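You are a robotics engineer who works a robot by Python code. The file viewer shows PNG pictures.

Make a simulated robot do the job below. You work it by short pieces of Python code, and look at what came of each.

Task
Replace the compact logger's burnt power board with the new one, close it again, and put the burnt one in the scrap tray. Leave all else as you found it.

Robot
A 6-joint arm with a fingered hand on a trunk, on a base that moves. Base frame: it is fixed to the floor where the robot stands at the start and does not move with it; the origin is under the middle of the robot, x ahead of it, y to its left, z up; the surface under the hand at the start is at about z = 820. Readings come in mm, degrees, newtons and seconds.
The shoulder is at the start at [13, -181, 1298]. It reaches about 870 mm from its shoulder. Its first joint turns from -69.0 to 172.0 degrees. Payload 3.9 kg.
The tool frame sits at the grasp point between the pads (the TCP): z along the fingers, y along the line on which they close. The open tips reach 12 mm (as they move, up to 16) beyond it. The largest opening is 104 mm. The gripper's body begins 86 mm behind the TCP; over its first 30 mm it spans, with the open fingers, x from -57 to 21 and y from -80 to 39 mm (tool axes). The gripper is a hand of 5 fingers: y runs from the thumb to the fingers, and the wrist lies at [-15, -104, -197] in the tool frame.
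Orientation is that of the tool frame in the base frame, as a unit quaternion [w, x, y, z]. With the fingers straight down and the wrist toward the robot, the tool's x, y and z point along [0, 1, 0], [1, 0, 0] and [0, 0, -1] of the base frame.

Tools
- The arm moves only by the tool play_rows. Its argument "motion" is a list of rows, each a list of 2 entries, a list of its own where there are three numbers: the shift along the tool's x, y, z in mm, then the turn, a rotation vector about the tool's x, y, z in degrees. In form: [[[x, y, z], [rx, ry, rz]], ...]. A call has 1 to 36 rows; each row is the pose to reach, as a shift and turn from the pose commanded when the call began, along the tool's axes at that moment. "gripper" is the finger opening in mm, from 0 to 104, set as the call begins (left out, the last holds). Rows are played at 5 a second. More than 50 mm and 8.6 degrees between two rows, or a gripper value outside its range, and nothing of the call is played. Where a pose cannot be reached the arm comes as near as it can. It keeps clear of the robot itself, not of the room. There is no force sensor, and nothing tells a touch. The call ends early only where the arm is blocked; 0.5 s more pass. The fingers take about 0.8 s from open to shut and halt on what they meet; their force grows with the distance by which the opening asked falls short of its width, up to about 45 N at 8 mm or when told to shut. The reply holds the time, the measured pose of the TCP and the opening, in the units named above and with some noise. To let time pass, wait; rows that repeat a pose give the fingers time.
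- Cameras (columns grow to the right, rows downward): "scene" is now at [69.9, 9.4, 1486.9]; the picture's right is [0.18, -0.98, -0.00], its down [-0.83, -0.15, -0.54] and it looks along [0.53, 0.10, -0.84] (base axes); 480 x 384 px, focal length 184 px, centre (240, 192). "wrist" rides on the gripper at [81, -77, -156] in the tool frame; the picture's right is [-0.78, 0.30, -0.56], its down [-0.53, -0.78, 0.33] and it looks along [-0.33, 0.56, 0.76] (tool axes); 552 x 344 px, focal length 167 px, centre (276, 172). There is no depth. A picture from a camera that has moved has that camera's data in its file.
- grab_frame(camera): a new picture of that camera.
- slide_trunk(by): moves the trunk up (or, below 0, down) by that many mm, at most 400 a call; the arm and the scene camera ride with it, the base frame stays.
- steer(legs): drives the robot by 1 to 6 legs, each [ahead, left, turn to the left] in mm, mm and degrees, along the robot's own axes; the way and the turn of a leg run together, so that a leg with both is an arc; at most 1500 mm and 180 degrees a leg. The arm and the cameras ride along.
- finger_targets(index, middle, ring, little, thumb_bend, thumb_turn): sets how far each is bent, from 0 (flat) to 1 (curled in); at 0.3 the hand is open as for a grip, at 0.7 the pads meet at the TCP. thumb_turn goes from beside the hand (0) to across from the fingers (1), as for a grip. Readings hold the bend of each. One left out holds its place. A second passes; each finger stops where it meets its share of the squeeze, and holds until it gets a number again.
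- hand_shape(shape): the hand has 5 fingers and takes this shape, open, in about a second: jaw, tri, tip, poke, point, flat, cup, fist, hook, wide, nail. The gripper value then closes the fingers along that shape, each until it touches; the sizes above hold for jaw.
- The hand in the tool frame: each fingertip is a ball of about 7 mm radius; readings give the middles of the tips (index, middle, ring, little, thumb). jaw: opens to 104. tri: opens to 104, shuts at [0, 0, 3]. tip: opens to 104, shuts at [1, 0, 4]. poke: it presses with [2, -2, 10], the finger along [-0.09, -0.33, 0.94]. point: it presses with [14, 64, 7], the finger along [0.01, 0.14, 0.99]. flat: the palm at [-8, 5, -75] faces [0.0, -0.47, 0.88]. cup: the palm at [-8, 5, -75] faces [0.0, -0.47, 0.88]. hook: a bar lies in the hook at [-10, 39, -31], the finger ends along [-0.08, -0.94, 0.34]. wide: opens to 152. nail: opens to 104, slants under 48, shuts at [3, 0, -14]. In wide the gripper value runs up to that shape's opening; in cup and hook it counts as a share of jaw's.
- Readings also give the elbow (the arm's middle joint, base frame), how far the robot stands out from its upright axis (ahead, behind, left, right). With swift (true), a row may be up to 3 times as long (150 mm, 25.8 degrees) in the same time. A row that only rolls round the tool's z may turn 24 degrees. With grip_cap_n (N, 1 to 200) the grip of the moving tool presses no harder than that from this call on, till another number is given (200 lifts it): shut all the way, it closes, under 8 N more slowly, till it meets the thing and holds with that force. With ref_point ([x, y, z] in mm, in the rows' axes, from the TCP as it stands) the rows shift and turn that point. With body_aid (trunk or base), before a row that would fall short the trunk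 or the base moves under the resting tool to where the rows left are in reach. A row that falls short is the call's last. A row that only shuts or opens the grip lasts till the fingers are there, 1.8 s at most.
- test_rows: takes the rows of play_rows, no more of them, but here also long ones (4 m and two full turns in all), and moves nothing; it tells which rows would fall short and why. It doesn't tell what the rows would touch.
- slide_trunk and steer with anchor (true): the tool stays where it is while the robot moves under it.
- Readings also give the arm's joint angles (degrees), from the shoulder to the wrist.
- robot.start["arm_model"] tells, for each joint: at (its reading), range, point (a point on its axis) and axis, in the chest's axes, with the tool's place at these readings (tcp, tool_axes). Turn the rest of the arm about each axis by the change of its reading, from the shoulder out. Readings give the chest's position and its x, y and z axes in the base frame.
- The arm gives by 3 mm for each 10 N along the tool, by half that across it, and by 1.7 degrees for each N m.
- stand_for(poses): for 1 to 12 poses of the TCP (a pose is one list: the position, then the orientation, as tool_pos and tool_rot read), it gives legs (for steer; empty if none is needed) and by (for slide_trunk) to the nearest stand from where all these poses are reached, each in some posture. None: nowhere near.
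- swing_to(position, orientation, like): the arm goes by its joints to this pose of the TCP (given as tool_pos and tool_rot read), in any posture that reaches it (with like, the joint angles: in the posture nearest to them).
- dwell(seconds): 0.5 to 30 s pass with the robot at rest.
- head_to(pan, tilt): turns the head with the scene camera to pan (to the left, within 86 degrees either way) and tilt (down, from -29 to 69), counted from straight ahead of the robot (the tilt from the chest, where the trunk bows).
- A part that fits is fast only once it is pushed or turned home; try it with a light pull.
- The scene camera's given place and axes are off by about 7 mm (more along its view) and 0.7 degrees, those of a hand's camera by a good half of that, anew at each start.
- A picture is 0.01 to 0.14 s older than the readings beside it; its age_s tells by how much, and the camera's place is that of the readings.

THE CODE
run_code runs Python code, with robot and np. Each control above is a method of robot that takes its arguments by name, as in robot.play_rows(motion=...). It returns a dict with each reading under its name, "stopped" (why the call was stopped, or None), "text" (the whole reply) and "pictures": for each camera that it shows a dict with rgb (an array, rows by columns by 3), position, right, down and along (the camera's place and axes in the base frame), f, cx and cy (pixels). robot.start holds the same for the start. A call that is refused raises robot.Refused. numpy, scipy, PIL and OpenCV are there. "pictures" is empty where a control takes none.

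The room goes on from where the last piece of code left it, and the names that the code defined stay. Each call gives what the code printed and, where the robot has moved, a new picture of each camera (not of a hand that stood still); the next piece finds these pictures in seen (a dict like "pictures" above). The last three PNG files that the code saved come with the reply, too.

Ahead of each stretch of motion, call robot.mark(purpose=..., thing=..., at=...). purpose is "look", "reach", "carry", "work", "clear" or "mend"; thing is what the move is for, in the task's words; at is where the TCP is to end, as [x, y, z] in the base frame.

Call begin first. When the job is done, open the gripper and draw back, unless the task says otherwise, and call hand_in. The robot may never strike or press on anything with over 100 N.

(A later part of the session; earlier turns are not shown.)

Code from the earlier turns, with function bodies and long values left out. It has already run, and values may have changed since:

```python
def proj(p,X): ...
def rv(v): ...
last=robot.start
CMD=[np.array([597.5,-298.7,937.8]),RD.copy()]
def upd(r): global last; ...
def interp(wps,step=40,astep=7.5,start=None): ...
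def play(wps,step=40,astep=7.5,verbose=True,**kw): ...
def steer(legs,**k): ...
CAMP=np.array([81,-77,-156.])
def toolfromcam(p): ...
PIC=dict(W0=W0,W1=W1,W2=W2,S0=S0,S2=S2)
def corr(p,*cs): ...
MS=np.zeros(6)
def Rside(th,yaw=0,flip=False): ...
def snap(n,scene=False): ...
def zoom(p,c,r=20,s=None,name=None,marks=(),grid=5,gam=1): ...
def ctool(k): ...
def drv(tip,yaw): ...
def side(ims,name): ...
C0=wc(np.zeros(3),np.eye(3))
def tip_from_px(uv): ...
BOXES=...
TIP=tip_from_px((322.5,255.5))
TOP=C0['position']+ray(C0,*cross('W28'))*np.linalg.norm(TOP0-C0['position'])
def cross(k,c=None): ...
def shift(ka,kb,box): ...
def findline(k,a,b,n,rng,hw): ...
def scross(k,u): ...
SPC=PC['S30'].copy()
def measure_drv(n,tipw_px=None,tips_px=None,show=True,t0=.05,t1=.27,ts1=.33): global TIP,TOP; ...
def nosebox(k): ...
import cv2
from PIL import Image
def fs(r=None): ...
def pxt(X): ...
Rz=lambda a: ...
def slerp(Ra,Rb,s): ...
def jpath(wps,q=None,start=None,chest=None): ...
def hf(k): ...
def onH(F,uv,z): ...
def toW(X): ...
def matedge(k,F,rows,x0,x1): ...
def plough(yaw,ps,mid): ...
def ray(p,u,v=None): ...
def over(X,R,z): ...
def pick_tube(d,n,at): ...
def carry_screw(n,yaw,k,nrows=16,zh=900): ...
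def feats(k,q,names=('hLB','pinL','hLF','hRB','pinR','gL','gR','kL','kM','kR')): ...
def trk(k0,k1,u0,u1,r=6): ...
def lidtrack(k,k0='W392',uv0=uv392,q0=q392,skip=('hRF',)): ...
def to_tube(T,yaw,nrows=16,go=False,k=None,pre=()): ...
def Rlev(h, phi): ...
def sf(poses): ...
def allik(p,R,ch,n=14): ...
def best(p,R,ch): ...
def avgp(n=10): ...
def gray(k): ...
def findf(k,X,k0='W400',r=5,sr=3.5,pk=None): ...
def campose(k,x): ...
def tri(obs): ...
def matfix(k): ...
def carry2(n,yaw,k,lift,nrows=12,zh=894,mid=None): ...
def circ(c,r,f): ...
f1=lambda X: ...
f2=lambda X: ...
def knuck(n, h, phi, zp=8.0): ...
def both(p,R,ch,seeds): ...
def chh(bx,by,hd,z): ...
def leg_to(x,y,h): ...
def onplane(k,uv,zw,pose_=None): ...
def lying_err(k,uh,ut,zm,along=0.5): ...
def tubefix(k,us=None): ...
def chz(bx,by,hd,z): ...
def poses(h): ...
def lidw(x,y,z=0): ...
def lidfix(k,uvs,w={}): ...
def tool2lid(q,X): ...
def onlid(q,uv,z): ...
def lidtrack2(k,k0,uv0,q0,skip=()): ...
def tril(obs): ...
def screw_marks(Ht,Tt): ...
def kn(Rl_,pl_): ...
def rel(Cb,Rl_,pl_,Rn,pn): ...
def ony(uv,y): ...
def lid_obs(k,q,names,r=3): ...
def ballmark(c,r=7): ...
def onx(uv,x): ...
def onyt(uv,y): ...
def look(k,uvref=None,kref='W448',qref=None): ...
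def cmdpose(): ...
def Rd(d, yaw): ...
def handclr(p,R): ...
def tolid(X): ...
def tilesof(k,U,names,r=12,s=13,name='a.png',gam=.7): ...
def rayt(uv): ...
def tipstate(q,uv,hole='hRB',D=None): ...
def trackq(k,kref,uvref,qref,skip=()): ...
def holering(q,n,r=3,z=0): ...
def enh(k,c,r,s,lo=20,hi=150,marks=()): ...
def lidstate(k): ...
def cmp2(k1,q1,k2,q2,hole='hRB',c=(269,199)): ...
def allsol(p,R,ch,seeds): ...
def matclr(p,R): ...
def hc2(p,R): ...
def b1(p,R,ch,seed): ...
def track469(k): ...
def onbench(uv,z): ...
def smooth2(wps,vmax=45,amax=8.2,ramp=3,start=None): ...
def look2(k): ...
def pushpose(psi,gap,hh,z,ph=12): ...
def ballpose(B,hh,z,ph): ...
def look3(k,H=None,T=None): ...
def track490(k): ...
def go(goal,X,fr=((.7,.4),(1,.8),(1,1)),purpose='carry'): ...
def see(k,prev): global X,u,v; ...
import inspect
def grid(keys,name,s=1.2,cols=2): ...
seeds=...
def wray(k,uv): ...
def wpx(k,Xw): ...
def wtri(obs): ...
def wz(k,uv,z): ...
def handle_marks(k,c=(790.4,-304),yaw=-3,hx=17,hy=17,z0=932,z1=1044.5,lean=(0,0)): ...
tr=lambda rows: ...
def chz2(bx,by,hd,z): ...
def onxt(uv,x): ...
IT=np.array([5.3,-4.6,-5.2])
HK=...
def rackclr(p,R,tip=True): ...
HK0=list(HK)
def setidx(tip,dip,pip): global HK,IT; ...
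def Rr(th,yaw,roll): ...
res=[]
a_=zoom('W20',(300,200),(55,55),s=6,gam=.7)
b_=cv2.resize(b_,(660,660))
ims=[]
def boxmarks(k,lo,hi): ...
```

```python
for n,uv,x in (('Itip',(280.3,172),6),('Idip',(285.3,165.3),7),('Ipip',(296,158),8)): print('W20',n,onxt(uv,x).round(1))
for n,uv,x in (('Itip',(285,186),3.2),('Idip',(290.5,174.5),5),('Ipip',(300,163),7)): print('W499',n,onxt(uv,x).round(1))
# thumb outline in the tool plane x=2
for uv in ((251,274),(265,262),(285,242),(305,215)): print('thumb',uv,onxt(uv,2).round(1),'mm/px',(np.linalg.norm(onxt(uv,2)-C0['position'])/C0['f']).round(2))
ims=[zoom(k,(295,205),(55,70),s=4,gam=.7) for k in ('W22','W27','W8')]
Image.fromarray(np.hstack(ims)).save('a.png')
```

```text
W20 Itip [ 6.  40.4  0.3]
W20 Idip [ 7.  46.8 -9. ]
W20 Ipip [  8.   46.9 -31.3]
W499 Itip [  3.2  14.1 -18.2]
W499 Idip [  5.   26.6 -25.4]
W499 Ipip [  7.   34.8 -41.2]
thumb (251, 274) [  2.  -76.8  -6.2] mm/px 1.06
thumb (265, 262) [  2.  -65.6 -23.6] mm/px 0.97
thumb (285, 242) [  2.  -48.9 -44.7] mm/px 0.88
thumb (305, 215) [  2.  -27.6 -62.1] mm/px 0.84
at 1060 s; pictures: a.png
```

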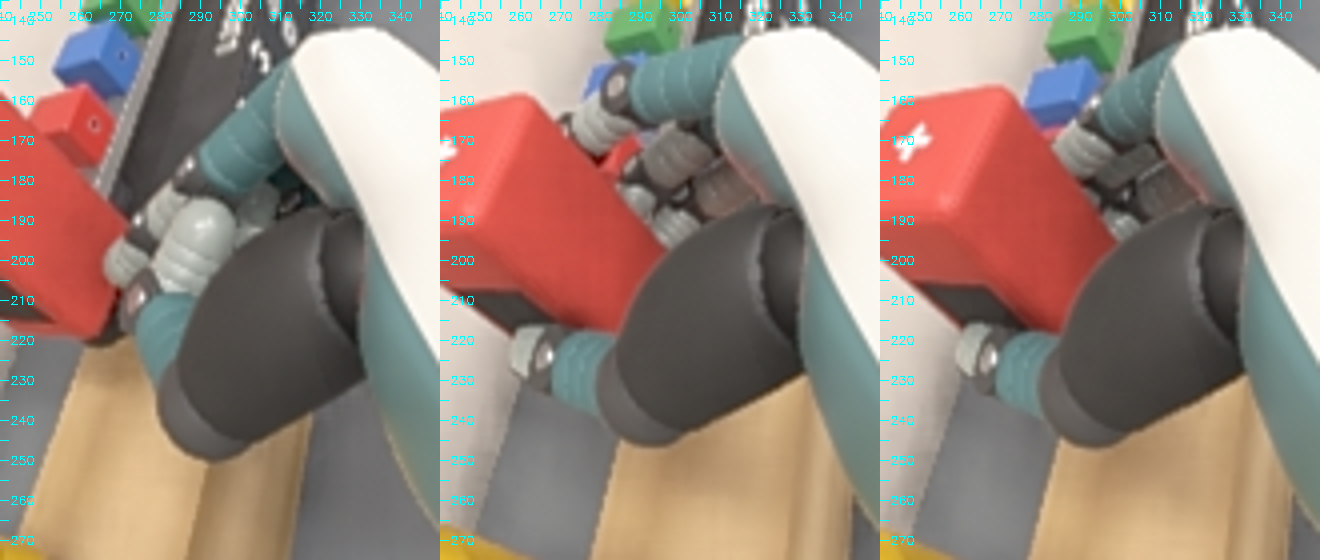

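```python
RG=Rside(68,-3); G=np.array([789,-306.5,989.])
p0,R0=CMD[0].copy(),CMD[1].copy()
wp=[(np.array([715,-303,992.]),RG),(G,RG),(G+[0,0,90],RG)]
for o in jpath(wp)[::2]: print(o)
print(tr(smooth2(wp)))
# bench press pose and screw poses from common stands
def Rpress(yaw,tilt=6): return Rside(-22+tilt,yaw)
for b in ((-132,190),(-90,190),(-60,190),(-60,140),(-40,140),(-80,140),(-80,100)):
    ch=chz(*b,0,1204); print(b)
    for yaw in (65,80): print('    press',yaw,allsol(np.array([640,-80,850.]),Rpress(yaw),ch,seeds[:3]))
    print('    screws',[allsol(np.array(P,float),Rside(68,65),ch,[[30,30,0,90,60,-50,50]]) for P in ([527,-192,1050],[447,-196,1050],[439,-34,1050],[519,-30,1050])])
```

```text
(np.float64(0.0), [37, 18, 93, 23, -66, 60], (68, 'bench', 0))
(np.float64(0.0), [34, 13, 95, 7, -63, 70], (57, 'bench', 0))
(np.float64(0.0), [32, 6, 95, -10, -59, 81], (53, 'bench', 0))
(np.float64(0.0), [32, 0, 92, -27, -57, 94], (46, 'logger', 3))
(np.float64(0.0), [32, -4, 87, -44, -56, 110], (29, 'logger', 3))
(np.float64(0.0), [34, -8, 80, -60, -59, 126], (22, 'logger', 3))
(np.float64(0.0), [39, -8, 68, -66, -60, 138], (23, 'logger', 2))
(np.float64(0.0), [49, -5, 51, -68, -57, 146], (37, 'logger', 2))
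(np.float64(0.0), [51, -6, 56, -65, -60, 139], (54, 'logger', 1))
(np.float64(0.0), [54, -6, 58, -62, -63, 133], (74, 'logger', 1))
every row is in reach
fingertips at the last pose, as now bent (base frame): [[785.0, -304.0, 1086.0], [732.0, -298.0, 1093.0], [722.0, -294.0, 1080.0], [713.0, -294.0, 1071.0], [786.0, -231.0, 1084.0]]
(-132, 190)
    press 65 []
    press 80 []
    screws [[(59, [40, 42, 79, 78, -56, 40], 170)], [(46, [17, 62, 98, 92, -39, 48], 172)], [(25, [18, 33, 119, 49, -56, 71], 155)], [(43, [33, 22, 101, 47, -61, 59], 153)]]
(-90, 190)
    press 65 []
    press 80 [(21, [63, -2, 27, -26, -54, 15], 72)]
    screws [[(54, [29, 50, 90, 83, -50, 46], 170)], [(33, [-3, 87, 103, 131, -17, 29], 172)], [(16, [8, 43, 128, 48, -49, 80], 155)], [(32, [26, 27, 112, 48, -60, 65], 153)]]
(-60, 190)
    press 65 [(19, [58, -4, 35, -34, -65, 30], 77)]
    press 80 [(20, [53, -3, 47, -24, -64, 10], 72)]
    screws [[(47, [20, 59, 97, 89, -42, 49], 170)], [], [(11, [-1, 53, 133, 44, -39, 91], 155)], [(26, [20, 31, 118, 48, -58, 70], 153)]]
(-60, 140)
    press 65 [(14, [59, -9, 33, -38, -66, 34], 77)]
    press 80 [(15, [53, -8, 46, -29, -64, 14], 72)]
    screws [[(39, [19, 53, 105, 75, -43, 59], 170)], [], [(8, [7, 30, 136, 39, -60, 79], 155)], [(23, [22, 17, 121, 38, -66, 67], 145)]]
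(-40, 140)
    press 65 [(14, [53, -9, 45, -38, -71, 31], 72)]
    press 80 [(15, [48, -8, 55, -29, -68, 12], 62)]
    screws [[(35, [12, 60, 109, 77, -36, 63], 170)], [], [(4, [3, 34, 140, 37, -57, 83], 155)], [(19, [19, 19, 125, 38, -66, 69], 142)]]
(-80, 140)
    press 65 [(11, [69, -8, 13, -40, -58, 42], 77)]
    press 80 [(16, [59, -7, 35, -30, -59, 18], 72)]
    screws [[(43, [24, 47, 101, 73, -48, 56], 170)], [(33, [-20, 87, 111, 31, 5, 124], 172)], [(11, [11, 26, 133, 39, -62, 76], 155)], [(28, [25, 16, 116, 38, -66, 65], 150)]]
(-80, 100)
    press 65 []
    press 80 [(12, [60, -11, 32, -34, -59, 22], 72)]
    screws [[(38, [24, 41, 106, 64, -51, 61], 170)], [(23, [-4, 71, 121, 61, -21, 85], 172)], [(10, [15, 10, 134, 31, -73, 68], 155)], [(27, [26, 5, 117, 30, -70, 62], 141)]]
at 1060 s; pictures: scene, wrist
```

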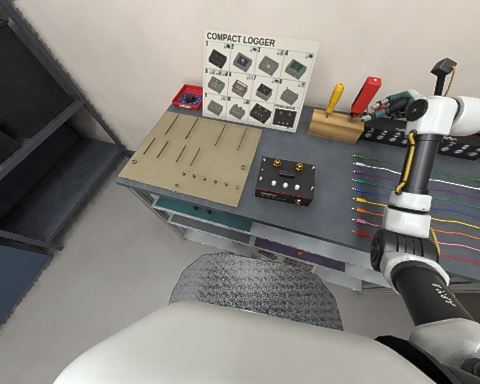

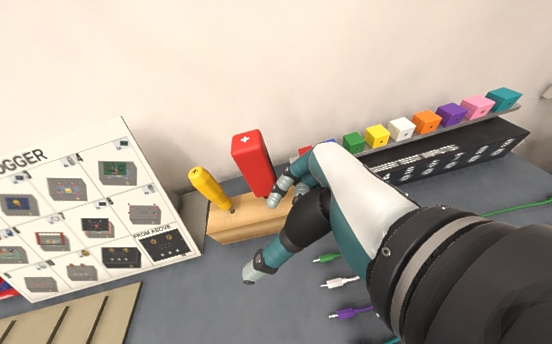

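```python
BOXES['glands']=(np.array([498,-162,880]),np.array([528,-62,906])); BOXES['logger']=(np.array([405,-210,820]),np.array([548,-18,894]))
for b in ((0,90),(0,130),(-10,110)):
    ch=chz(*b,0,1204); print(b,'grasp',allsol(G,RG,ch,seeds[:3]),allsol(np.array([730,-304,992.]),RG,ch,seeds[:3]))
    for yaw in (70,85,100):
        print('    press',yaw,[allsol(np.array([640,y,850.]),Rpress(yaw),ch,seeds[:3]) for y in (-110,-140)])
print([ (n,wz('W499',uv,823).round(0)) for n,uv in (('green',(314,261)),('white',(321,286)),('purple',(329,318)))])
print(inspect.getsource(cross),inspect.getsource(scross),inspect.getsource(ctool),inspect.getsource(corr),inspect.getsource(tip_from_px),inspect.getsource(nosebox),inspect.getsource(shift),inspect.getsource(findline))
```

```text
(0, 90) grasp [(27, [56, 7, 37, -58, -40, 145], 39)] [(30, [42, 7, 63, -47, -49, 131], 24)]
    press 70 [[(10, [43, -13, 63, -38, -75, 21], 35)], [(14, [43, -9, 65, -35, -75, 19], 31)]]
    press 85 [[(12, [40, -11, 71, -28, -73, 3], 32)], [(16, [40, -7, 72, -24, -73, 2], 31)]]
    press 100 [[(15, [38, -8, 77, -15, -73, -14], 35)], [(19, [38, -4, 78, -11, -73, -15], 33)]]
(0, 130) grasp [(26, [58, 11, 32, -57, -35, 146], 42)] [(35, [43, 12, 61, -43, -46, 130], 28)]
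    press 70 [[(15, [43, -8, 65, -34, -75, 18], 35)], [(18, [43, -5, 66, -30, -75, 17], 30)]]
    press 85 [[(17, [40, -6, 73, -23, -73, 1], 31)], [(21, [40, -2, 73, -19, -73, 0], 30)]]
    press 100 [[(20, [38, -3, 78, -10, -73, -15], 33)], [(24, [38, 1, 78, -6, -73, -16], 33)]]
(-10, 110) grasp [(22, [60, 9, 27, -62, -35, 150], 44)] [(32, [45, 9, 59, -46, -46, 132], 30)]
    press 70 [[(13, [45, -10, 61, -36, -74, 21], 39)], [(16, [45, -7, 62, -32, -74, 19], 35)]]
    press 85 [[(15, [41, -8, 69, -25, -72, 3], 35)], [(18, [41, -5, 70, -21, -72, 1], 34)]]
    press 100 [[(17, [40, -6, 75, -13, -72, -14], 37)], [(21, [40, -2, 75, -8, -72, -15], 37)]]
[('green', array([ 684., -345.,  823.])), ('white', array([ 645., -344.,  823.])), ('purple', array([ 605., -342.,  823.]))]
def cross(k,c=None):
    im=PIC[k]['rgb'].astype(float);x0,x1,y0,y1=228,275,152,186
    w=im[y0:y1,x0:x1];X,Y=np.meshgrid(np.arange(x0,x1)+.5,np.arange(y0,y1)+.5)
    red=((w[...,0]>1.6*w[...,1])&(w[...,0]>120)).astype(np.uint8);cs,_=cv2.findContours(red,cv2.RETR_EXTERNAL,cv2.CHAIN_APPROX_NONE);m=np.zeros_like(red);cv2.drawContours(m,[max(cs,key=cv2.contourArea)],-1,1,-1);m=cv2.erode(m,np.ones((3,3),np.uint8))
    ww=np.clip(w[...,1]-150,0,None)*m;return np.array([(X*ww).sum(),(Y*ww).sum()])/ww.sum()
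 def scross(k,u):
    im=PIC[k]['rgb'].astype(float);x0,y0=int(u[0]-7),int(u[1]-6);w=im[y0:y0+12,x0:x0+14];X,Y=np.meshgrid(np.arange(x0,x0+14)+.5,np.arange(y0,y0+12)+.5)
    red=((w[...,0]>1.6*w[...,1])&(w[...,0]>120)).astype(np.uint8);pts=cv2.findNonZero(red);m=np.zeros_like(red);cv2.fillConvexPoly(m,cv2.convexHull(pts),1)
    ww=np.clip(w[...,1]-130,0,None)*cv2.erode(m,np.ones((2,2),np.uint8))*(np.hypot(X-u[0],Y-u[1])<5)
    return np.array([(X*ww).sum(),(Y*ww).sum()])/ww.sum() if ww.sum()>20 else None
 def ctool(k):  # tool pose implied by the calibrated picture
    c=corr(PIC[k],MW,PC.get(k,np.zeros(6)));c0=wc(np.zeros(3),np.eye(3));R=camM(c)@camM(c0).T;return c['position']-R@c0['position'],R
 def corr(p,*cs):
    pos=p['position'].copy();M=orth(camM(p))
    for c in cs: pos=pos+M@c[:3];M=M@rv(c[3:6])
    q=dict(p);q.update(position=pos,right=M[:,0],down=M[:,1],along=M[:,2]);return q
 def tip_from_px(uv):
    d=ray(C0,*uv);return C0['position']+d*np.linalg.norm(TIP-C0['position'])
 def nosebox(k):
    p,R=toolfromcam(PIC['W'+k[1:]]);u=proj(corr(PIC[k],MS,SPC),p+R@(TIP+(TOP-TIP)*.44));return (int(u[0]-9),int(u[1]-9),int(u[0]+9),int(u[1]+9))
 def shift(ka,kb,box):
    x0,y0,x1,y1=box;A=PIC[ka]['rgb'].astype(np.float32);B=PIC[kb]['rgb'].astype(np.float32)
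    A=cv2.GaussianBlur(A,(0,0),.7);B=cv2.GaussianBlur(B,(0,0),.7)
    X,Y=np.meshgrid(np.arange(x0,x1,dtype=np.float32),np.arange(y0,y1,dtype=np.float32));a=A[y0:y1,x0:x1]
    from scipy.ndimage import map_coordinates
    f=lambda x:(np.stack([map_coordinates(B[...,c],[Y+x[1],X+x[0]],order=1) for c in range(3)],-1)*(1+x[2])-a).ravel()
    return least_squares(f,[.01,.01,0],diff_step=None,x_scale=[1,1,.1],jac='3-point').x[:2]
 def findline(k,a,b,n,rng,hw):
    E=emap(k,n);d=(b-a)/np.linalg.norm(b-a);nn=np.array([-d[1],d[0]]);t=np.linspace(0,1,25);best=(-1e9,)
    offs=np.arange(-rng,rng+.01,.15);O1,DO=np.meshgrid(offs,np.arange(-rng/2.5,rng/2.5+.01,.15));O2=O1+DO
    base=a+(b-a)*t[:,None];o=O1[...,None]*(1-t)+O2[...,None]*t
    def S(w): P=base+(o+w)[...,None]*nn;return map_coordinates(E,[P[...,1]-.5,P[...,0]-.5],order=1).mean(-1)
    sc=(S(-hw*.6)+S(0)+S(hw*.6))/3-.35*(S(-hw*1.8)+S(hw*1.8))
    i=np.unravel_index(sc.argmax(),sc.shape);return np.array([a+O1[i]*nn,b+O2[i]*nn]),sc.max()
at 1060 s; pictures: none, as the robot has not moved
```

```python
robot.mark(purpose='reach', thing='red screwdriver', at=[789,-306.5,989])
steer([leg_to(0,125,0)])
PG=np.array([722,-302,1008.])
wp=[(PG,RG)]
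print(jpath(wp+[(G,RG)])[::2])
rows=smooth2(wp); t=tr(rows); print(len(rows),t[:30])
if t.startswith('every'):
    play(rows,astep=8.55); upd(robot.hand_shape(shape='jaw')); fs(); snap('501',True)
    k='W501'; uv=wpx(k,[790,-304,965.])[0]
    zoom(k,uv,(70,60),s=8,gam=.8,marks=handle_marks(k,c=(788.5,-304),hx=20,z0=938)+[wpx(k,[790.4,-304,888.8])[0],wpx(k,[793.8,-219.1,889])[0]],name='a.png')
```

```text
None [2.0, 129.4, -0.1] [674.2, -172.3, 1000.3] [-0.194, 0.804, 0.42, 0.373] [697.0, 321.0, 296.0, 409.0] [-10.9, 125.6, 1202.9]
[(np.float64(0.0), [38, 21, 91, 26, -65, 59], (82, 'logger', 2)), (np.float64(0.0), [36, 19, 90, 15, -60, 69], (74, 'logger', 3)), (np.float64(0.0), [36, 17, 87, 2, -55, 81], (62, 'logger', 3)), (np.float64(0.0), [37, 14, 82, -12, -51, 94], (50, 'logger', 3)), (np.float64(0.0), [39, 13, 75, -26, -49, 110], (40, 'logger', 3)), (np.float64(0.0), [43, 11, 65, -40, -49, 127], (35, 'logger', 3)), (np.float64(0.0), [52, 11, 45, -49, -41, 137], (42, 'glands', 5))]
11 every row is in reach
fingerti
t 1064.6 stop None pos [ 722.  -301.4 1008.5] err [0.  0.6 0.5] rerr [0.2 0.  0.1] w 69.1 q [43.2, 10.9, 0.0, 66.3, -40.6, -49.9, 126.0]
t 1065.5 p [722.1, -301.3, 1008.1] w 94.7 bend [0.31, 0.36, 0.34, 0.42, 0.33, 0.98] I [ 5.3 56.8  3.1] M [-10.9  50.5   3.8] T [ -1.  -59.5   0.8]
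a.png origin 183 156 scale 8
at 1066 s; pictures: scene, wrist, a.png
```

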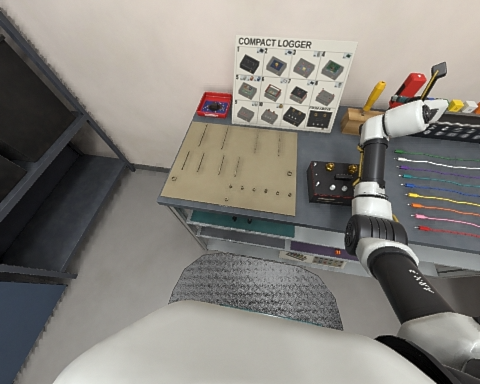

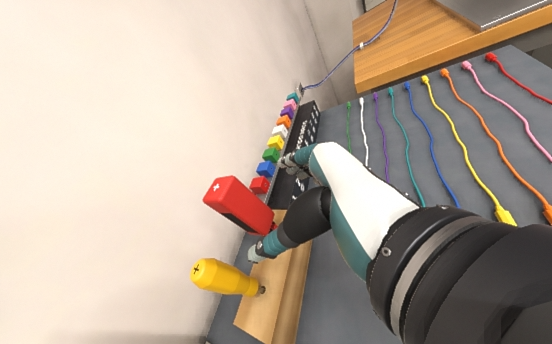

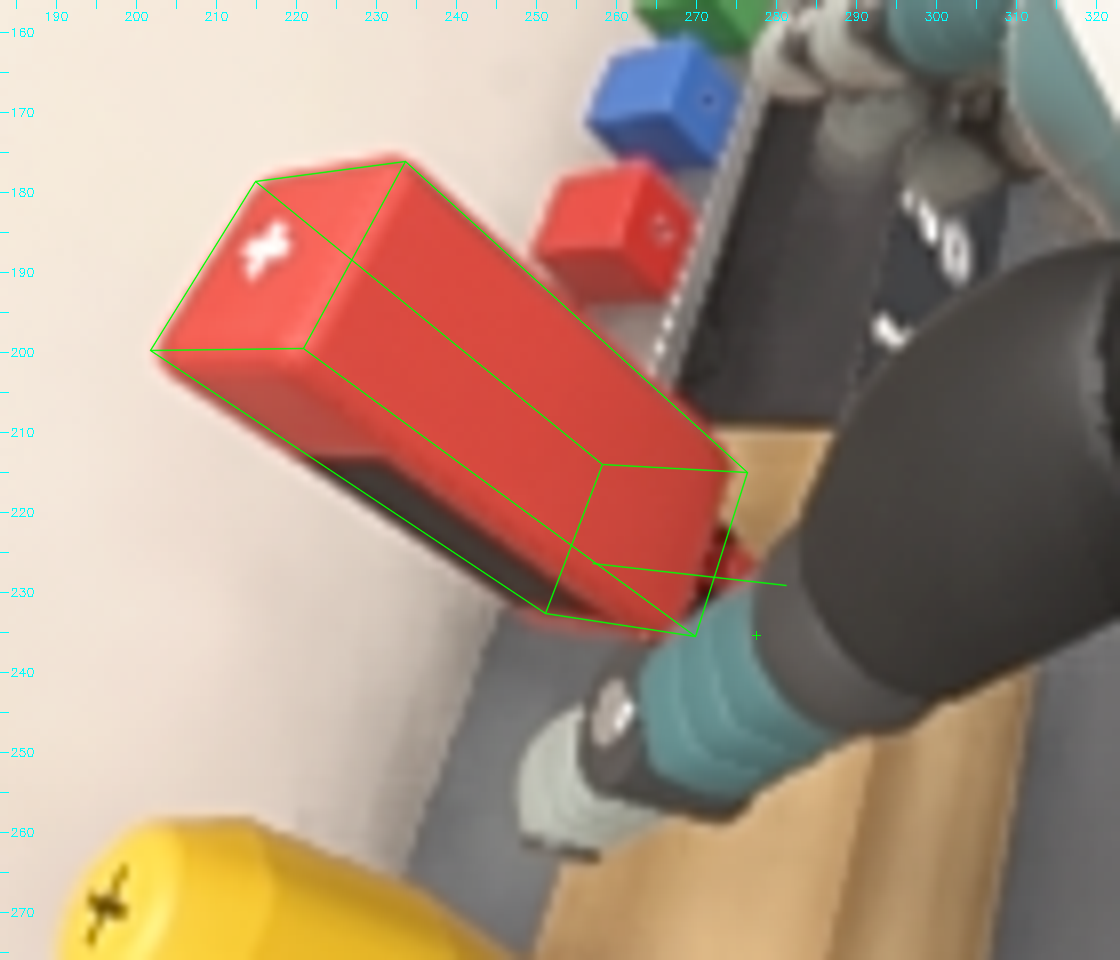

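```python
rows=smooth2([(np.array([755,-304.5,994.]),RG),(G,RG)],vmax=25,ramp=2); print(len(rows),tr(rows)[:22])
play(rows,gripper=70,grip_cap_n=200); snap('502'); fs()
print(cross('W502'),cross('W26'),cross('W27'),cross('W28'), toolfromcam(PIC['W502'])[0])
Image.fromarray(np.hstack([zoom(k,(272,200),(55,55),s=6,gam=.8) for k in ('W502','W26')])).save('a.png')
```

```text
5 every row is in reach

t 1069.8 stop None pos [ 788.7 -306.5  989.7] err [-0.3  0.   0.7] rerr [0.2 0.  0.1] w 70.9 q [58.2, 10.1, 0.0, 33.2, -56.6, -36.4, 144.5]
t 1069.8 p [788.7, -306.5, 989.7] w 70.9 bend [0.43, 0.43, 0.43, 0.43, 0.43, 0.99] I [ 6.4 42.7  4.3] M [-10.7  41.6   3.8] T [ -0.6 -43.1   3.4]
[243.21 174.23] [243.54 171.38] [240.04 173.79] [242.69 170.87] [ 788.92 -306.66  989.72]
at 1070 s; pictures: scene, wrist, a.png
```

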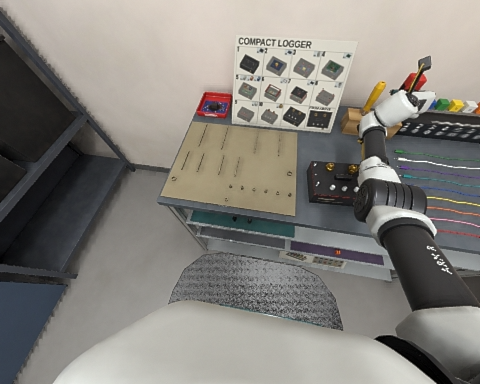

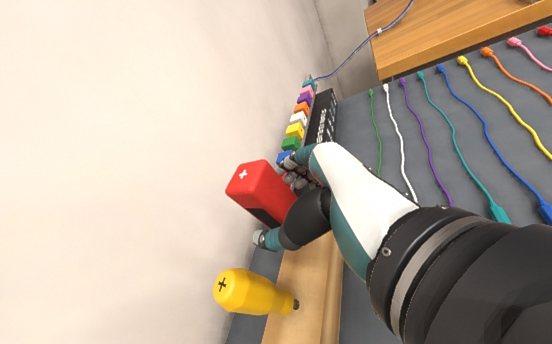

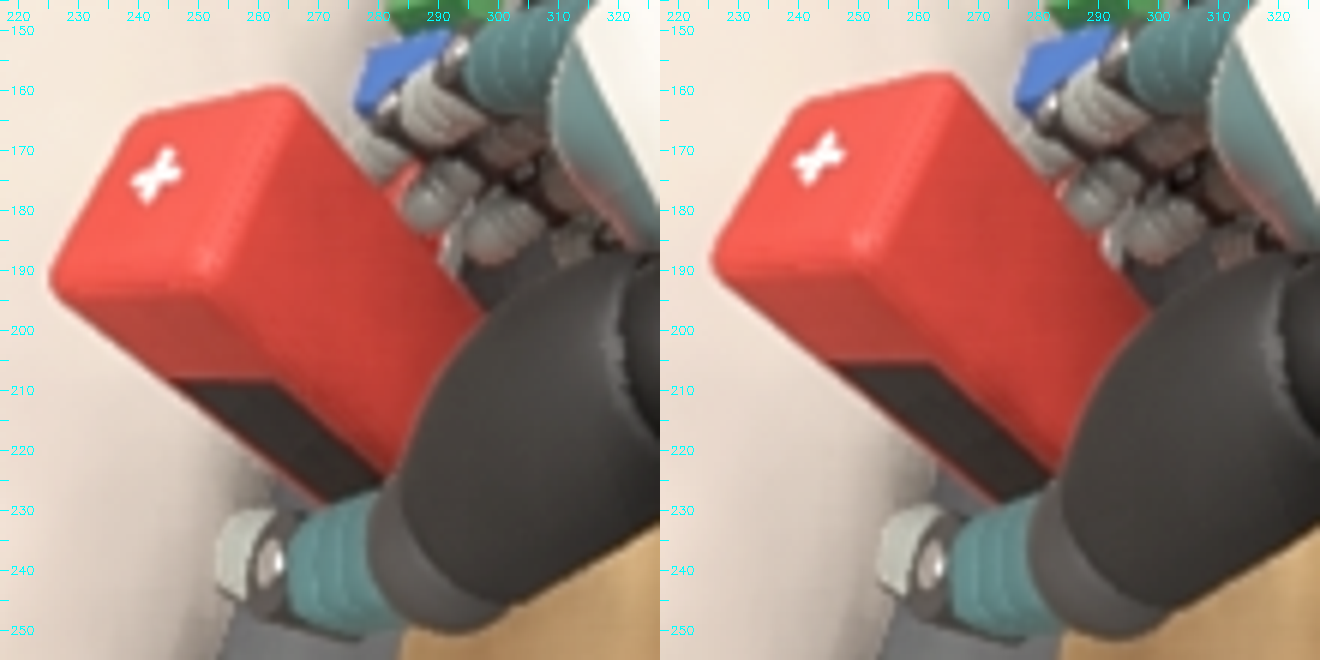

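```python
G2=G+[0,2.3,-0.3]
play([(G2,RG,60)]*5,gripper=0,grip_cap_n=200); fs(); snap('503')
robot.mark(purpose='carry', thing='red screwdriver', at=[789,-304,1079])
rows=smooth2([(G2+[0,0,90],RG)],vmax=30,ramp=2); play(rows); fs(); snap('504',True)
print(last['fingertips']); print(cross('W503'),cross('W504'))
Image.fromarray(np.hstack([zoom(k,(282,210),(65,60),s=5,gam=.8) for k in ('W504','W28')])).save('a.png')
```

```text
t 1072.1 stop None pos [ 788.6 -304.3  990.5] err [-0.4 -0.1  1.8] rerr [-0.2  0.1 -0. ] w 26.1 q [58.0, 9.9, 0.0, 33.7, -57.0, -36.7, 144.5]
t 1072.1 p [788.6, -304.3, 990.5] w 26.1 bend [0.57, 0.57, 0.57, 0.63, 0.55, 1.0] I [ 3.8 22.8  3.7] M [-10.9  23.9   4.4] T [  0.1 -26.2   3.3]
t 1073.7 stop None pos [ 790.4 -303.  1080.4] err [1.4 1.2 1.7] rerr [0.2 0.2 0.1] w 25.8 q [62.3, 9.3, 0.0, 44.4, -44.3, -46.4, 126.9]
t 1073.7 p [790.4, -303.0, 1080.4] w 25.8 bend [0.57, 0.58, 0.59, 0.63, 0.55, 0.99] I [ 3.7 24.4  4.6] M [-12.6  23.    3.7] T [  2.5 -25.3   2.8]
[[3.7, 24.4, 4.6], [-12.6, 23.0, 3.7], [-27.8, 20.4, 0.1], [-43.6, 19.1, -11.9], [2.5, -25.3, 2.8]]
[244.23 173.28] [245.33 170.04]
at 1074 s; pictures: scene, wrist, a.png
```

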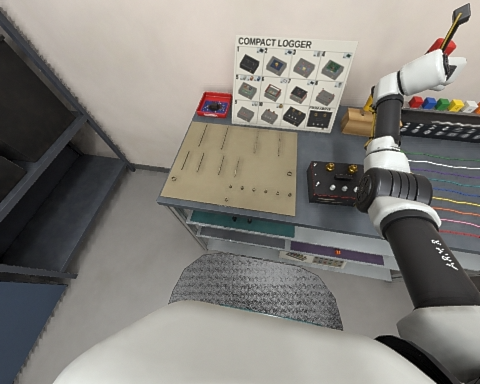

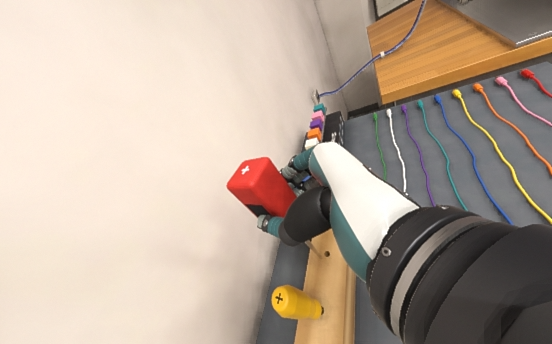

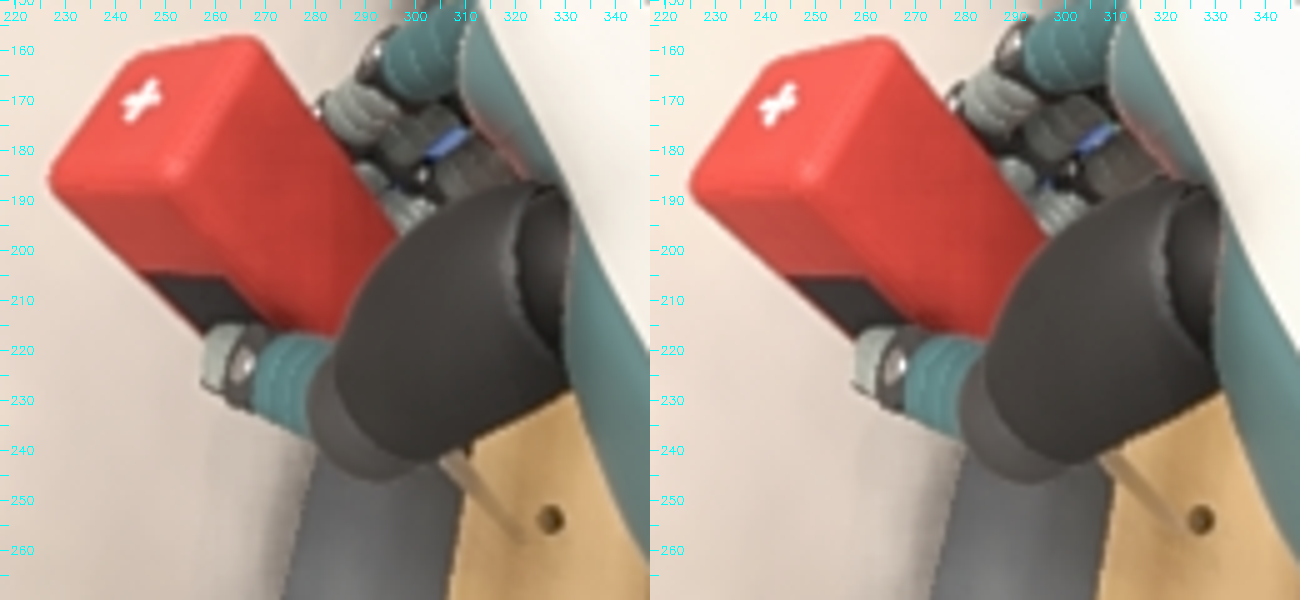

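```python
TIP0,TOP0=TIP.copy(),TOP.copy()
TOP=C0['position']+rayt(cross('W504'))*np.linalg.norm(TOP0-C0['position']); TIP=C0['position']+rayt((322,258))*np.linalg.norm(TIP0-C0['position'])
print(TOP,TIP,np.linalg.norm(TOP-TIP),pxt(TIP0))
def dframe():
    d=(TIP-TOP)/np.linalg.norm(TIP-TOP); a=np.cross([0,1,0],d); a/=np.linalg.norm(a); a*=np.sign(a[2]); return d,a
d_,a_=dframe(); print(d_,a_)
def presspose(xy,h,yaw=92,tau=6.5):
    d,a=dframe(); Mt=np.stack([d,a,np.cross(d,a)],1)
    t=np.radians(tau); f=Rz(yaw)@np.array([1.,0,0]); dw=-f*np.cos(t)+np.array([0,0,-np.sin(t)]); aw=f*np.sin(t)+np.array([0,0,-np.cos(t)])
    R=np.stack([dw,aw,np.cross(dw,aw)],1)@Mt.T; g=TIP-99*d+27*a
    return np.r_[xy,820+h]-R@g,R
PH,RH=presspose((645,-185),25); print(PH,RH.round(2))
p0,R0=CMD[0].copy(),CMD[1].copy()
wp=[(np.array([725,-296,1085.]),slerp(R0,RH,.08)),(np.array([675,-225,1050.]),slerp(R0,RH,.45)),(np.array([648,-140,950.]),slerp(R0,RH,.88)),(PH,RH)]
q=None
for (p,R),o in zip(interp(wp,25,6),jpath(wp)): print(p.round(),'tip',(p+R@TIP).round(),'top',(p+R@TOP).round(),o[1:])
rows=smooth2(wp,vmax=35,amax=7); print(len(rows),tr(rows))
```

```text
[ 52.12   3.64 -18.03] [-154.28  -14.35   62.12] 222.13980986641974 [[322.51 259.57]]
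[-0.93 -0.08  0.36] [ 0.36 -0.    0.93]
[ 643.59 -120.82  881.56] [[-0.11  0.99  0.04]
 [ 0.96  0.12 -0.25]
 [-0.25  0.01 -0.97]]
[ 768. -301. 1081.] tip [ 763. -292.  914.] top [ 772. -303. 1136.] ([57, 10, 55, -39, -49, 119], (83, 'logger', 1))
[ 746. -299. 1083.] tip [ 737. -295.  916.] top [ 752. -299. 1138.] ([53, 11, 64, -34, -53, 111], (75, 'logger', 1))
[ 725. -296. 1085.] tip [ 710. -298.  919.] top [ 733. -294. 1140.] ([49, 12, 73, -30, -57, 104], (72, 'logger', 1))
[ 719. -287. 1081.] tip [ 696. -300.  916.] top [ 729. -282. 1135.] ([48, 12, 76, -27, -58, 97], (71, 'logger', 1))
[ 712. -278. 1076.] tip [ 683. -301.  914.] top [ 725. -269. 1129.] ([46, 12, 79, -24, -59, 90], (72, 'logger', 1))
[ 706. -269. 1072.] tip [ 670. -303.  912.] top [ 720. -257. 1124.] ([45, 12, 82, -21, -60, 83], (72, 'logger', 1))
[ 700. -260. 1068.] tip [ 658. -305.  912.] top [ 716. -244. 1118.] ([44, 13, 85, -18, -62, 76], (73, 'logger', 1))
[ 694. -252. 1063.] tip [ 648. -308.  913.] top [ 711. -231. 1112.] ([44, 13, 87, -15, -64, 69], (74, 'logger', 1))
[ 688. -243. 1059.] tip [ 638. -310.  914.] top [ 706. -219. 1105.] ([43, 12, 89, -13, -66, 63], (76, 'logger', 1))
[ 681. -234. 1054.] tip [ 629. -312.  916.] top [ 700. -206. 1098.] ([43, 12, 91, -10, -68, 57], (77, 'logger', 1))
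[ 675. -225. 1050.] tip [ 622. -314.  919.] top [ 694. -194. 1091.] ([43, 12, 92, -8, -70, 50], (77, 'logger', 1))
[ 672. -216. 1039.] tip [ 618. -315.  916.] top [ 691. -181. 1077.] ([42, 11, 93, -7, -71, 44], (77, 'logger', 1))
[ 669. -206. 1028.] tip [ 616. -316.  914.] top [ 687. -168. 1063.] ([42, 10, 93, -6, -73, 38], (76, 'logger', 1))
[ 666. -197. 1017.] tip [ 615. -316.  912.] top [ 684. -155. 1049.] ([42, 9, 93, -5, -74, 33], (74, 'logger', 1))
[ 663. -187. 1006.] tip [ 615. -316.  910.] top [ 679. -143. 1035.] ([42, 8, 92, -5, -75, 27], (73, 'logger', 1))
[ 660. -178.  994.] tip [ 616. -314.  909.] top [ 675. -131. 1020.] ([42, 7, 92, -5, -77, 21], (71, 'logger', 1))
[ 657. -168.  983.] tip [ 618. -312.  908.] top [ 670. -119. 1006.] ([43, 6, 91, -5, -78, 16], (70, 'logger', 1))
[ 654. -159.  972.] tip [ 621. -309.  907.] top [ 665. -108.  991.] ([43, 4, 90, -5, -79, 10], (68, 'logger', 1))
[ 651. -149.  961.] tip [ 625. -305.  906.] top [659. -97. 977.] ([43, 3, 88, -6, -81, 5], (67, 'logger', 1))
[ 648. -140.  950.] tip [ 630. -300.  905.] top [653. -86. 962.] ([43, 1, 87, -7, -82, -1], (65, 'logger', 1))
[ 647. -134.  927.] tip [ 636. -296.  890.] top [649. -79. 937.] ([42, 0, 85, -8, -80, -5], (60, 'logger', 2))
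[ 645. -127.  904.] tip [ 642. -292.  876.] top [645. -72. 911.] ([42, -2, 82, -9, -79, -8], (53, 'logger', 2))
[ 644. -121.  882.] tip [ 649. -286.  861.] top [641. -66. 886.] ([41, -3, 79, -11, -77, -12], (47, 'logger', 2))
22 every row is in reach
fingertips at the last pose, as now bent (base frame): [[666.0, -116.0, 878.0], [667.0, -130.0, 882.0], [667.0, -145.0, 890.0], [666.0, -157.0, 905.0], [617.0, -122.0, 879.0]]
at 1074 s; pictures: scene, wrist
```

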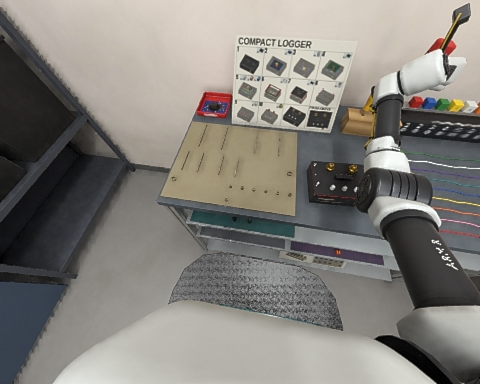

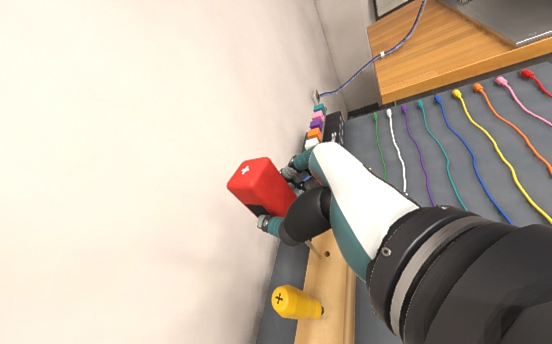

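```python
PH,RH=presspose((645,-205),25)
wp=[(np.array([725,-296,1085.]),slerp(R0,RH,.08)),(np.array([675,-232,1050.]),slerp(R0,RH,.45)),(np.array([648,-157,950.]),slerp(R0,RH,.88)),(PH,RH)]
rows=smooth2(wp,vmax=35,amax=7); t=tr(rows+[(PH-[0,0,20],RH),(PH-[0,0,38],RH)]); print(t[:30],jpath(wp+[(PH-[0,0,36],RH)])[-1])
if t.startswith('every'):
    robot.mark(purpose='work', thing='direction slide of the red screwdriver', at=(PH-[0,0,33]).round(1).tolist())
    play(rows,astep=8.55); fs(); snap('505',True); print(cross('W505'))
    p,R=toolfromcam(PIC['W505']); d,a=dframe()
    cs=corr(PIC['S505'],MS,SPC); c=proj(cs,p+R@(TIP-99*d))
    side([zoom('W505',(290,215),(70,65),s=5,gam=.7,marks=[pxt(TIP)[0]]),zoom('S505',c,(32,32),s=10,gam=.7,marks=[proj(cs,p+R@TIP),proj(cs,p+R@(TIP-99*d-27*a))])],'a.png')
```

```text
every row is in reach
fingerti (np.float64(0.0), [39, 0, 76, -8, -72, -12], (31, 'logger', 3))
t 1078.9 stop None pos [ 641.5 -140.7  880.7] err [-2.1  0.1 -0.9] rerr [ 0.1  0.1 -0.3] w 24.9 q [41.2, -0.3, 0.0, 79.6, -8.1, -78.0, -12.4]
t 1078.9 p [641.5, -140.7, 880.7] w 24.9 bend [0.57, 0.58, 0.58, 0.63, 0.55, 1.0] I [ 5.7 23.3  3.4] M [-10.5  23.1   3.6] T [  0.1 -26.9   3.5]
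[244.55 172.61]
at 1079 s; pictures: scene, wrist, a.png
```

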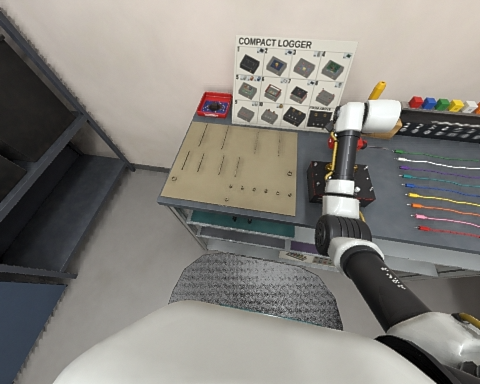

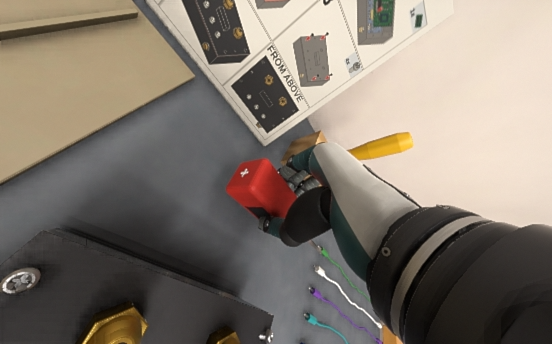

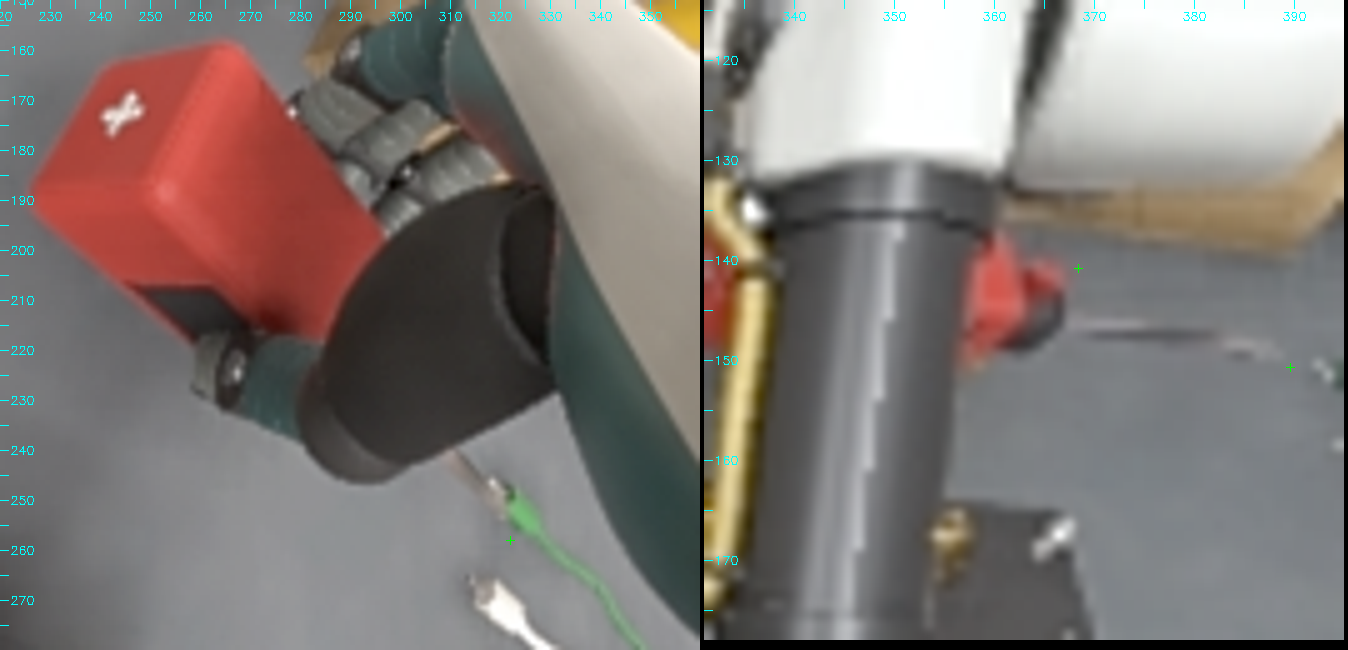

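```python
def sview(k,r=14,s=16):
    p,R=toolfromcam(PIC['W'+k]); d,a=dframe(); cs=corr(PIC['S'+k],MS,SPC); c=proj(cs,p+R@(TIP-99*d-6*a)); 
    src=PIC['S'+k]['rgb']; M=np.array([[1/s,0,c[0]-r-.5+.5/s],[0,1/s,c[1]-r-.5+.5/s]]); im=cv2.warpAffine(src,M,(2*r*s,2*r*s),flags=cv2.INTER_CUBIC|cv2.WARP_INVERSE_MAP); cv2.putText(im,k,(5,20),0,.7,(0,255,0),2); return (255*(im/255.)**.8).astype(np.uint8)
play([(PH-[0,0,z],RH,60) for z in (6,14,20,23,25)]); snap('506',True); print(cross('W506')); fs()
play([(PH-[0,0,z],RH,60) for z in (28,31,33)]); snap('507',True); print(cross('W507')); fs()
for k in ('505','506','507'): print(toolfromcam(PIC['W'+k])[0])
Image.fromarray(np.vstack([np.hstack([sview(k) for k in ('505','506','507')]),np.hstack([zoom('W'+k,(285,215),(56,56),s=4,gam=.7) for k in ('505','506','507')])])).save('a.png')
```

```text
t 1080.1 stop None pos [ 642.9 -142.8  859.3] err [-0.7 -2.   2.7] rerr [ 0.1  0.  -0.3] w 24.7 q [39.8, -0.1, 0.0, 77.5, -8.1, -74.5, -11.9]
[244.46 172.92]
t 1080.1 p [642.9, -142.8, 859.3] w 24.7 bend [0.58, 0.58, 0.58, 0.63, 0.55, 1.0] I [ 5.7 23.3  3.4] M [-10.5  23.1   3.6] T [  0.1 -26.9   3.5]
t 1081.2 stop None pos [ 643.6 -141.8  849.8] err [ 0.  -1.   1.2] rerr [ 0.1  0.  -0.3] w 25.3 q [39.3, -0.2, 0.0, 76.5, -8.3, -73.0, -11.7]
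[244.86 172.38]
t 1081.2 p [643.6, -141.8, 849.8] w 25.3 bend [0.58, 0.58, 0.59, 0.63, 0.55, 1.0] I [ 5.7 23.3  3.4] M [-10.5  23.1   3.6] T [  0.1 -26.9   3.5]
[ 642.12 -140.78  881.27]
[ 642.12 -141.35  858.63]
[ 643.36 -141.4   850.12]
at 1081 s; pictures: scene, wrist, a.png
```

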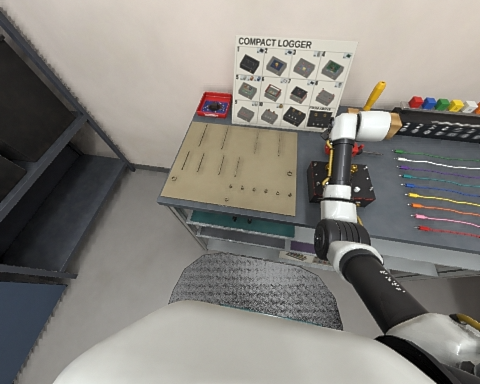

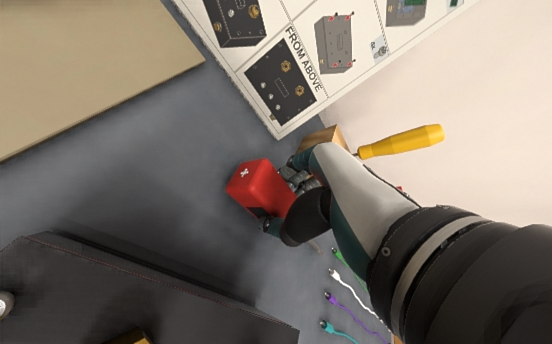

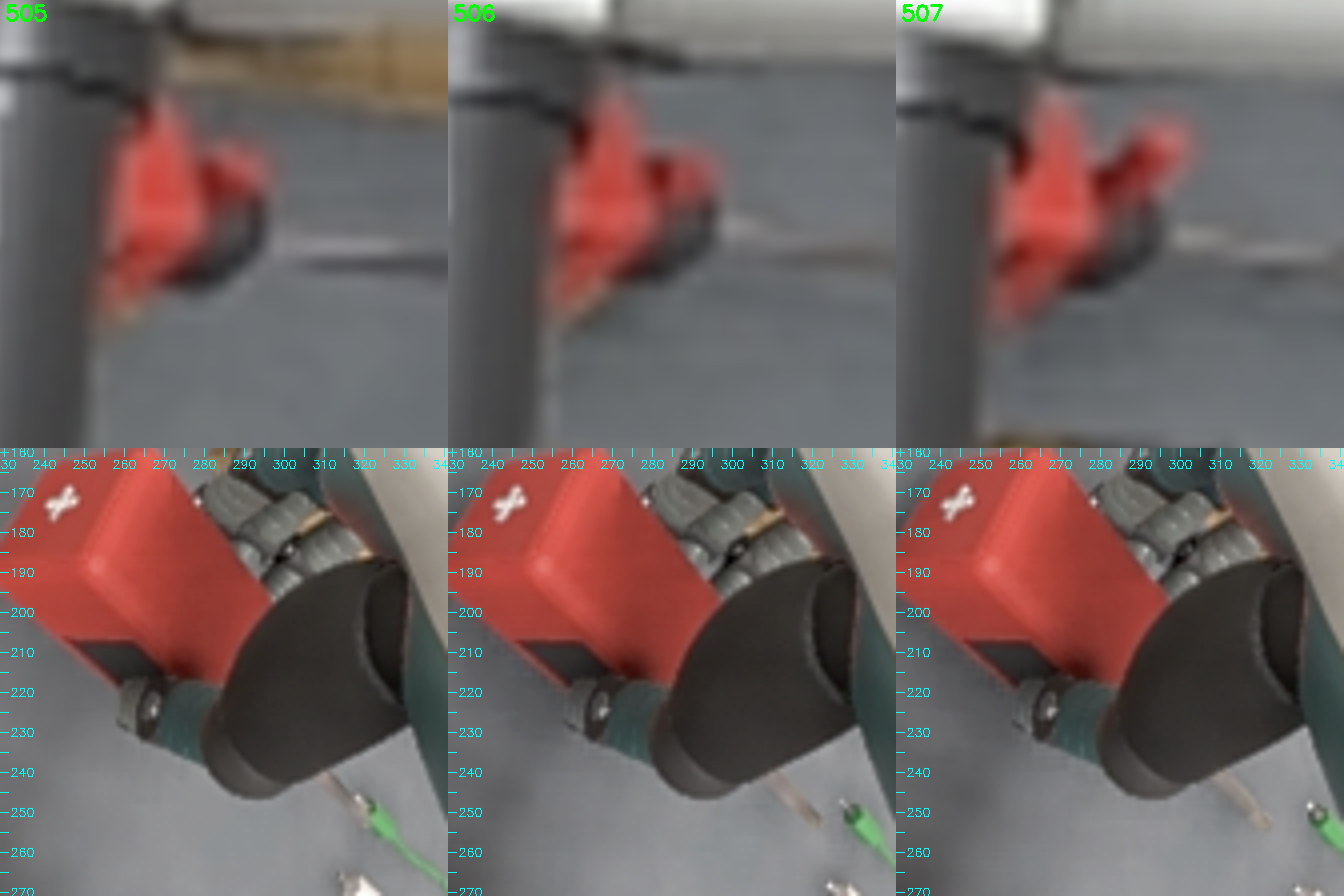

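```python
TOP=C0['position']+rayt(cross('W507'))*np.linalg.norm(TOP0-C0['position']); TIP=C0['position']+rayt((322,254))*np.linalg.norm(TIP0-C0['position'])
print(TOP,TIP,np.linalg.norm(TOP-TIP))
b=last['robot x, y, heading']; SB=(-132,190)
tipw=np.array([527.5-SB[0]+b[0],-192-SB[1]+b[1],930.]); PU,RU=drv(tipw,65); print(PU)
p0,R0=CMD[0].copy(),CMD[1].copy()
wp=[(p0+[0,0,25],R0),(p0+[3,-22,110],slerp(R0,RU,.22)),(p0+[10,-65,195],slerp(R0,RU,.6)),(PU,RU)]
for (p,R),o in list(zip(interp(wp,25,6),jpath(wp)))[::2]: print(p.round(),'tip',(p+R@TIP).round(),o[1:])
rows=smooth2(wp,vmax=38,amax=7.5); t=tr(rows); print(len(rows),t[:30])
if t.startswith('every'):
    robot.mark(purpose='carry', thing='red screwdriver', at=[528,-190,1095])
    play(rows,astep=8.55); steer([leg_to(*SB,0)]); snap('508',True); print(cross('W508')); fs()
    measure_drv('508')
```

```text
[ 51.24   1.63 -17.06] [-152.72   -8.31   61.87] 218.9252433495911
[ 661.19 -256.1  1094.4 ]
[ 644. -141.  874.] tip [ 654. -304.  853.] ([41, 0, 78, -7, -76, -12], (45, 'logger', 2))
[ 645. -152.  916.] tip [ 650. -310.  870.] ([44, 5, 82, 3, -82, -7], (62, 'logger', 2))
[ 647. -163.  959.] tip [ 646. -312.  888.] ([46, 11, 85, 14, -86, 0], (76, 'logger', 1))
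[ 649. -177.  987.] tip [ 643. -310.  890.] ([47, 18, 86, 26, -86, 9], (90, 'logger', 1))
[ 651. -191. 1015.] tip [ 643. -304.  895.] ([48, 24, 86, 38, -83, 18], (105, 'logger', 1))
[ 654. -206. 1044.] tip [ 644. -295.  905.] ([48, 30, 86, 48, -79, 25], (123, 'logger', 1))
[ 656. -223. 1061.] tip [ 648. -282.  907.] ([47, 35, 84, 58, -72, 32], (142, 'logger', 1))
[ 659. -239. 1077.] tip [ 654. -268.  915.] ([46, 39, 82, 68, -65, 37], (156, 'bench', 0))
[ 661. -256. 1094.] tip [ 661. -253.  929.] ([44, 42, 80, 76, -58, 42], (165, 'bench', 0))
16 every row is in reach
fingerti
t 1085.7 stop None pos [ 660.4 -256.  1095. ] err [-0.8  0.1  0.6] rerr [-0.  -0.1 -0.1] w 25.4 q [43.4, 42.2, 0.0, 82.2, 75.2, -57.5, 43.6]
None [-137.6, 185.6, -0.1] [526.0, -192.2, 1093.3] [-0.288, 0.69, 0.452, 0.487] [705.0, 295.0, 287.0, 562.0] [-146.8, 182.8, 1202.6]
[244.58 174.19]
t 1087.8 p [526.0, -192.2, 1093.3] w 25.4 bend [0.58, 0.58, 0.58, 0.63, 0.58, 1.0] I [ 4.8 22.8  3.9] M [-12.1  23.    3.8] T [ -0.8 -27.    3.2]
TOP [ 51.16  -1.82 -19.54] TIP [-155.4    -7.71   56.54] px [325.48 254.35] sc 13.7 9.2 res [-0.  -0.   0.5  2.1 -1.8 -1.4  1.1  0.2 -0.8]
at 1088 s; pictures: scene, wrist, a.png
```

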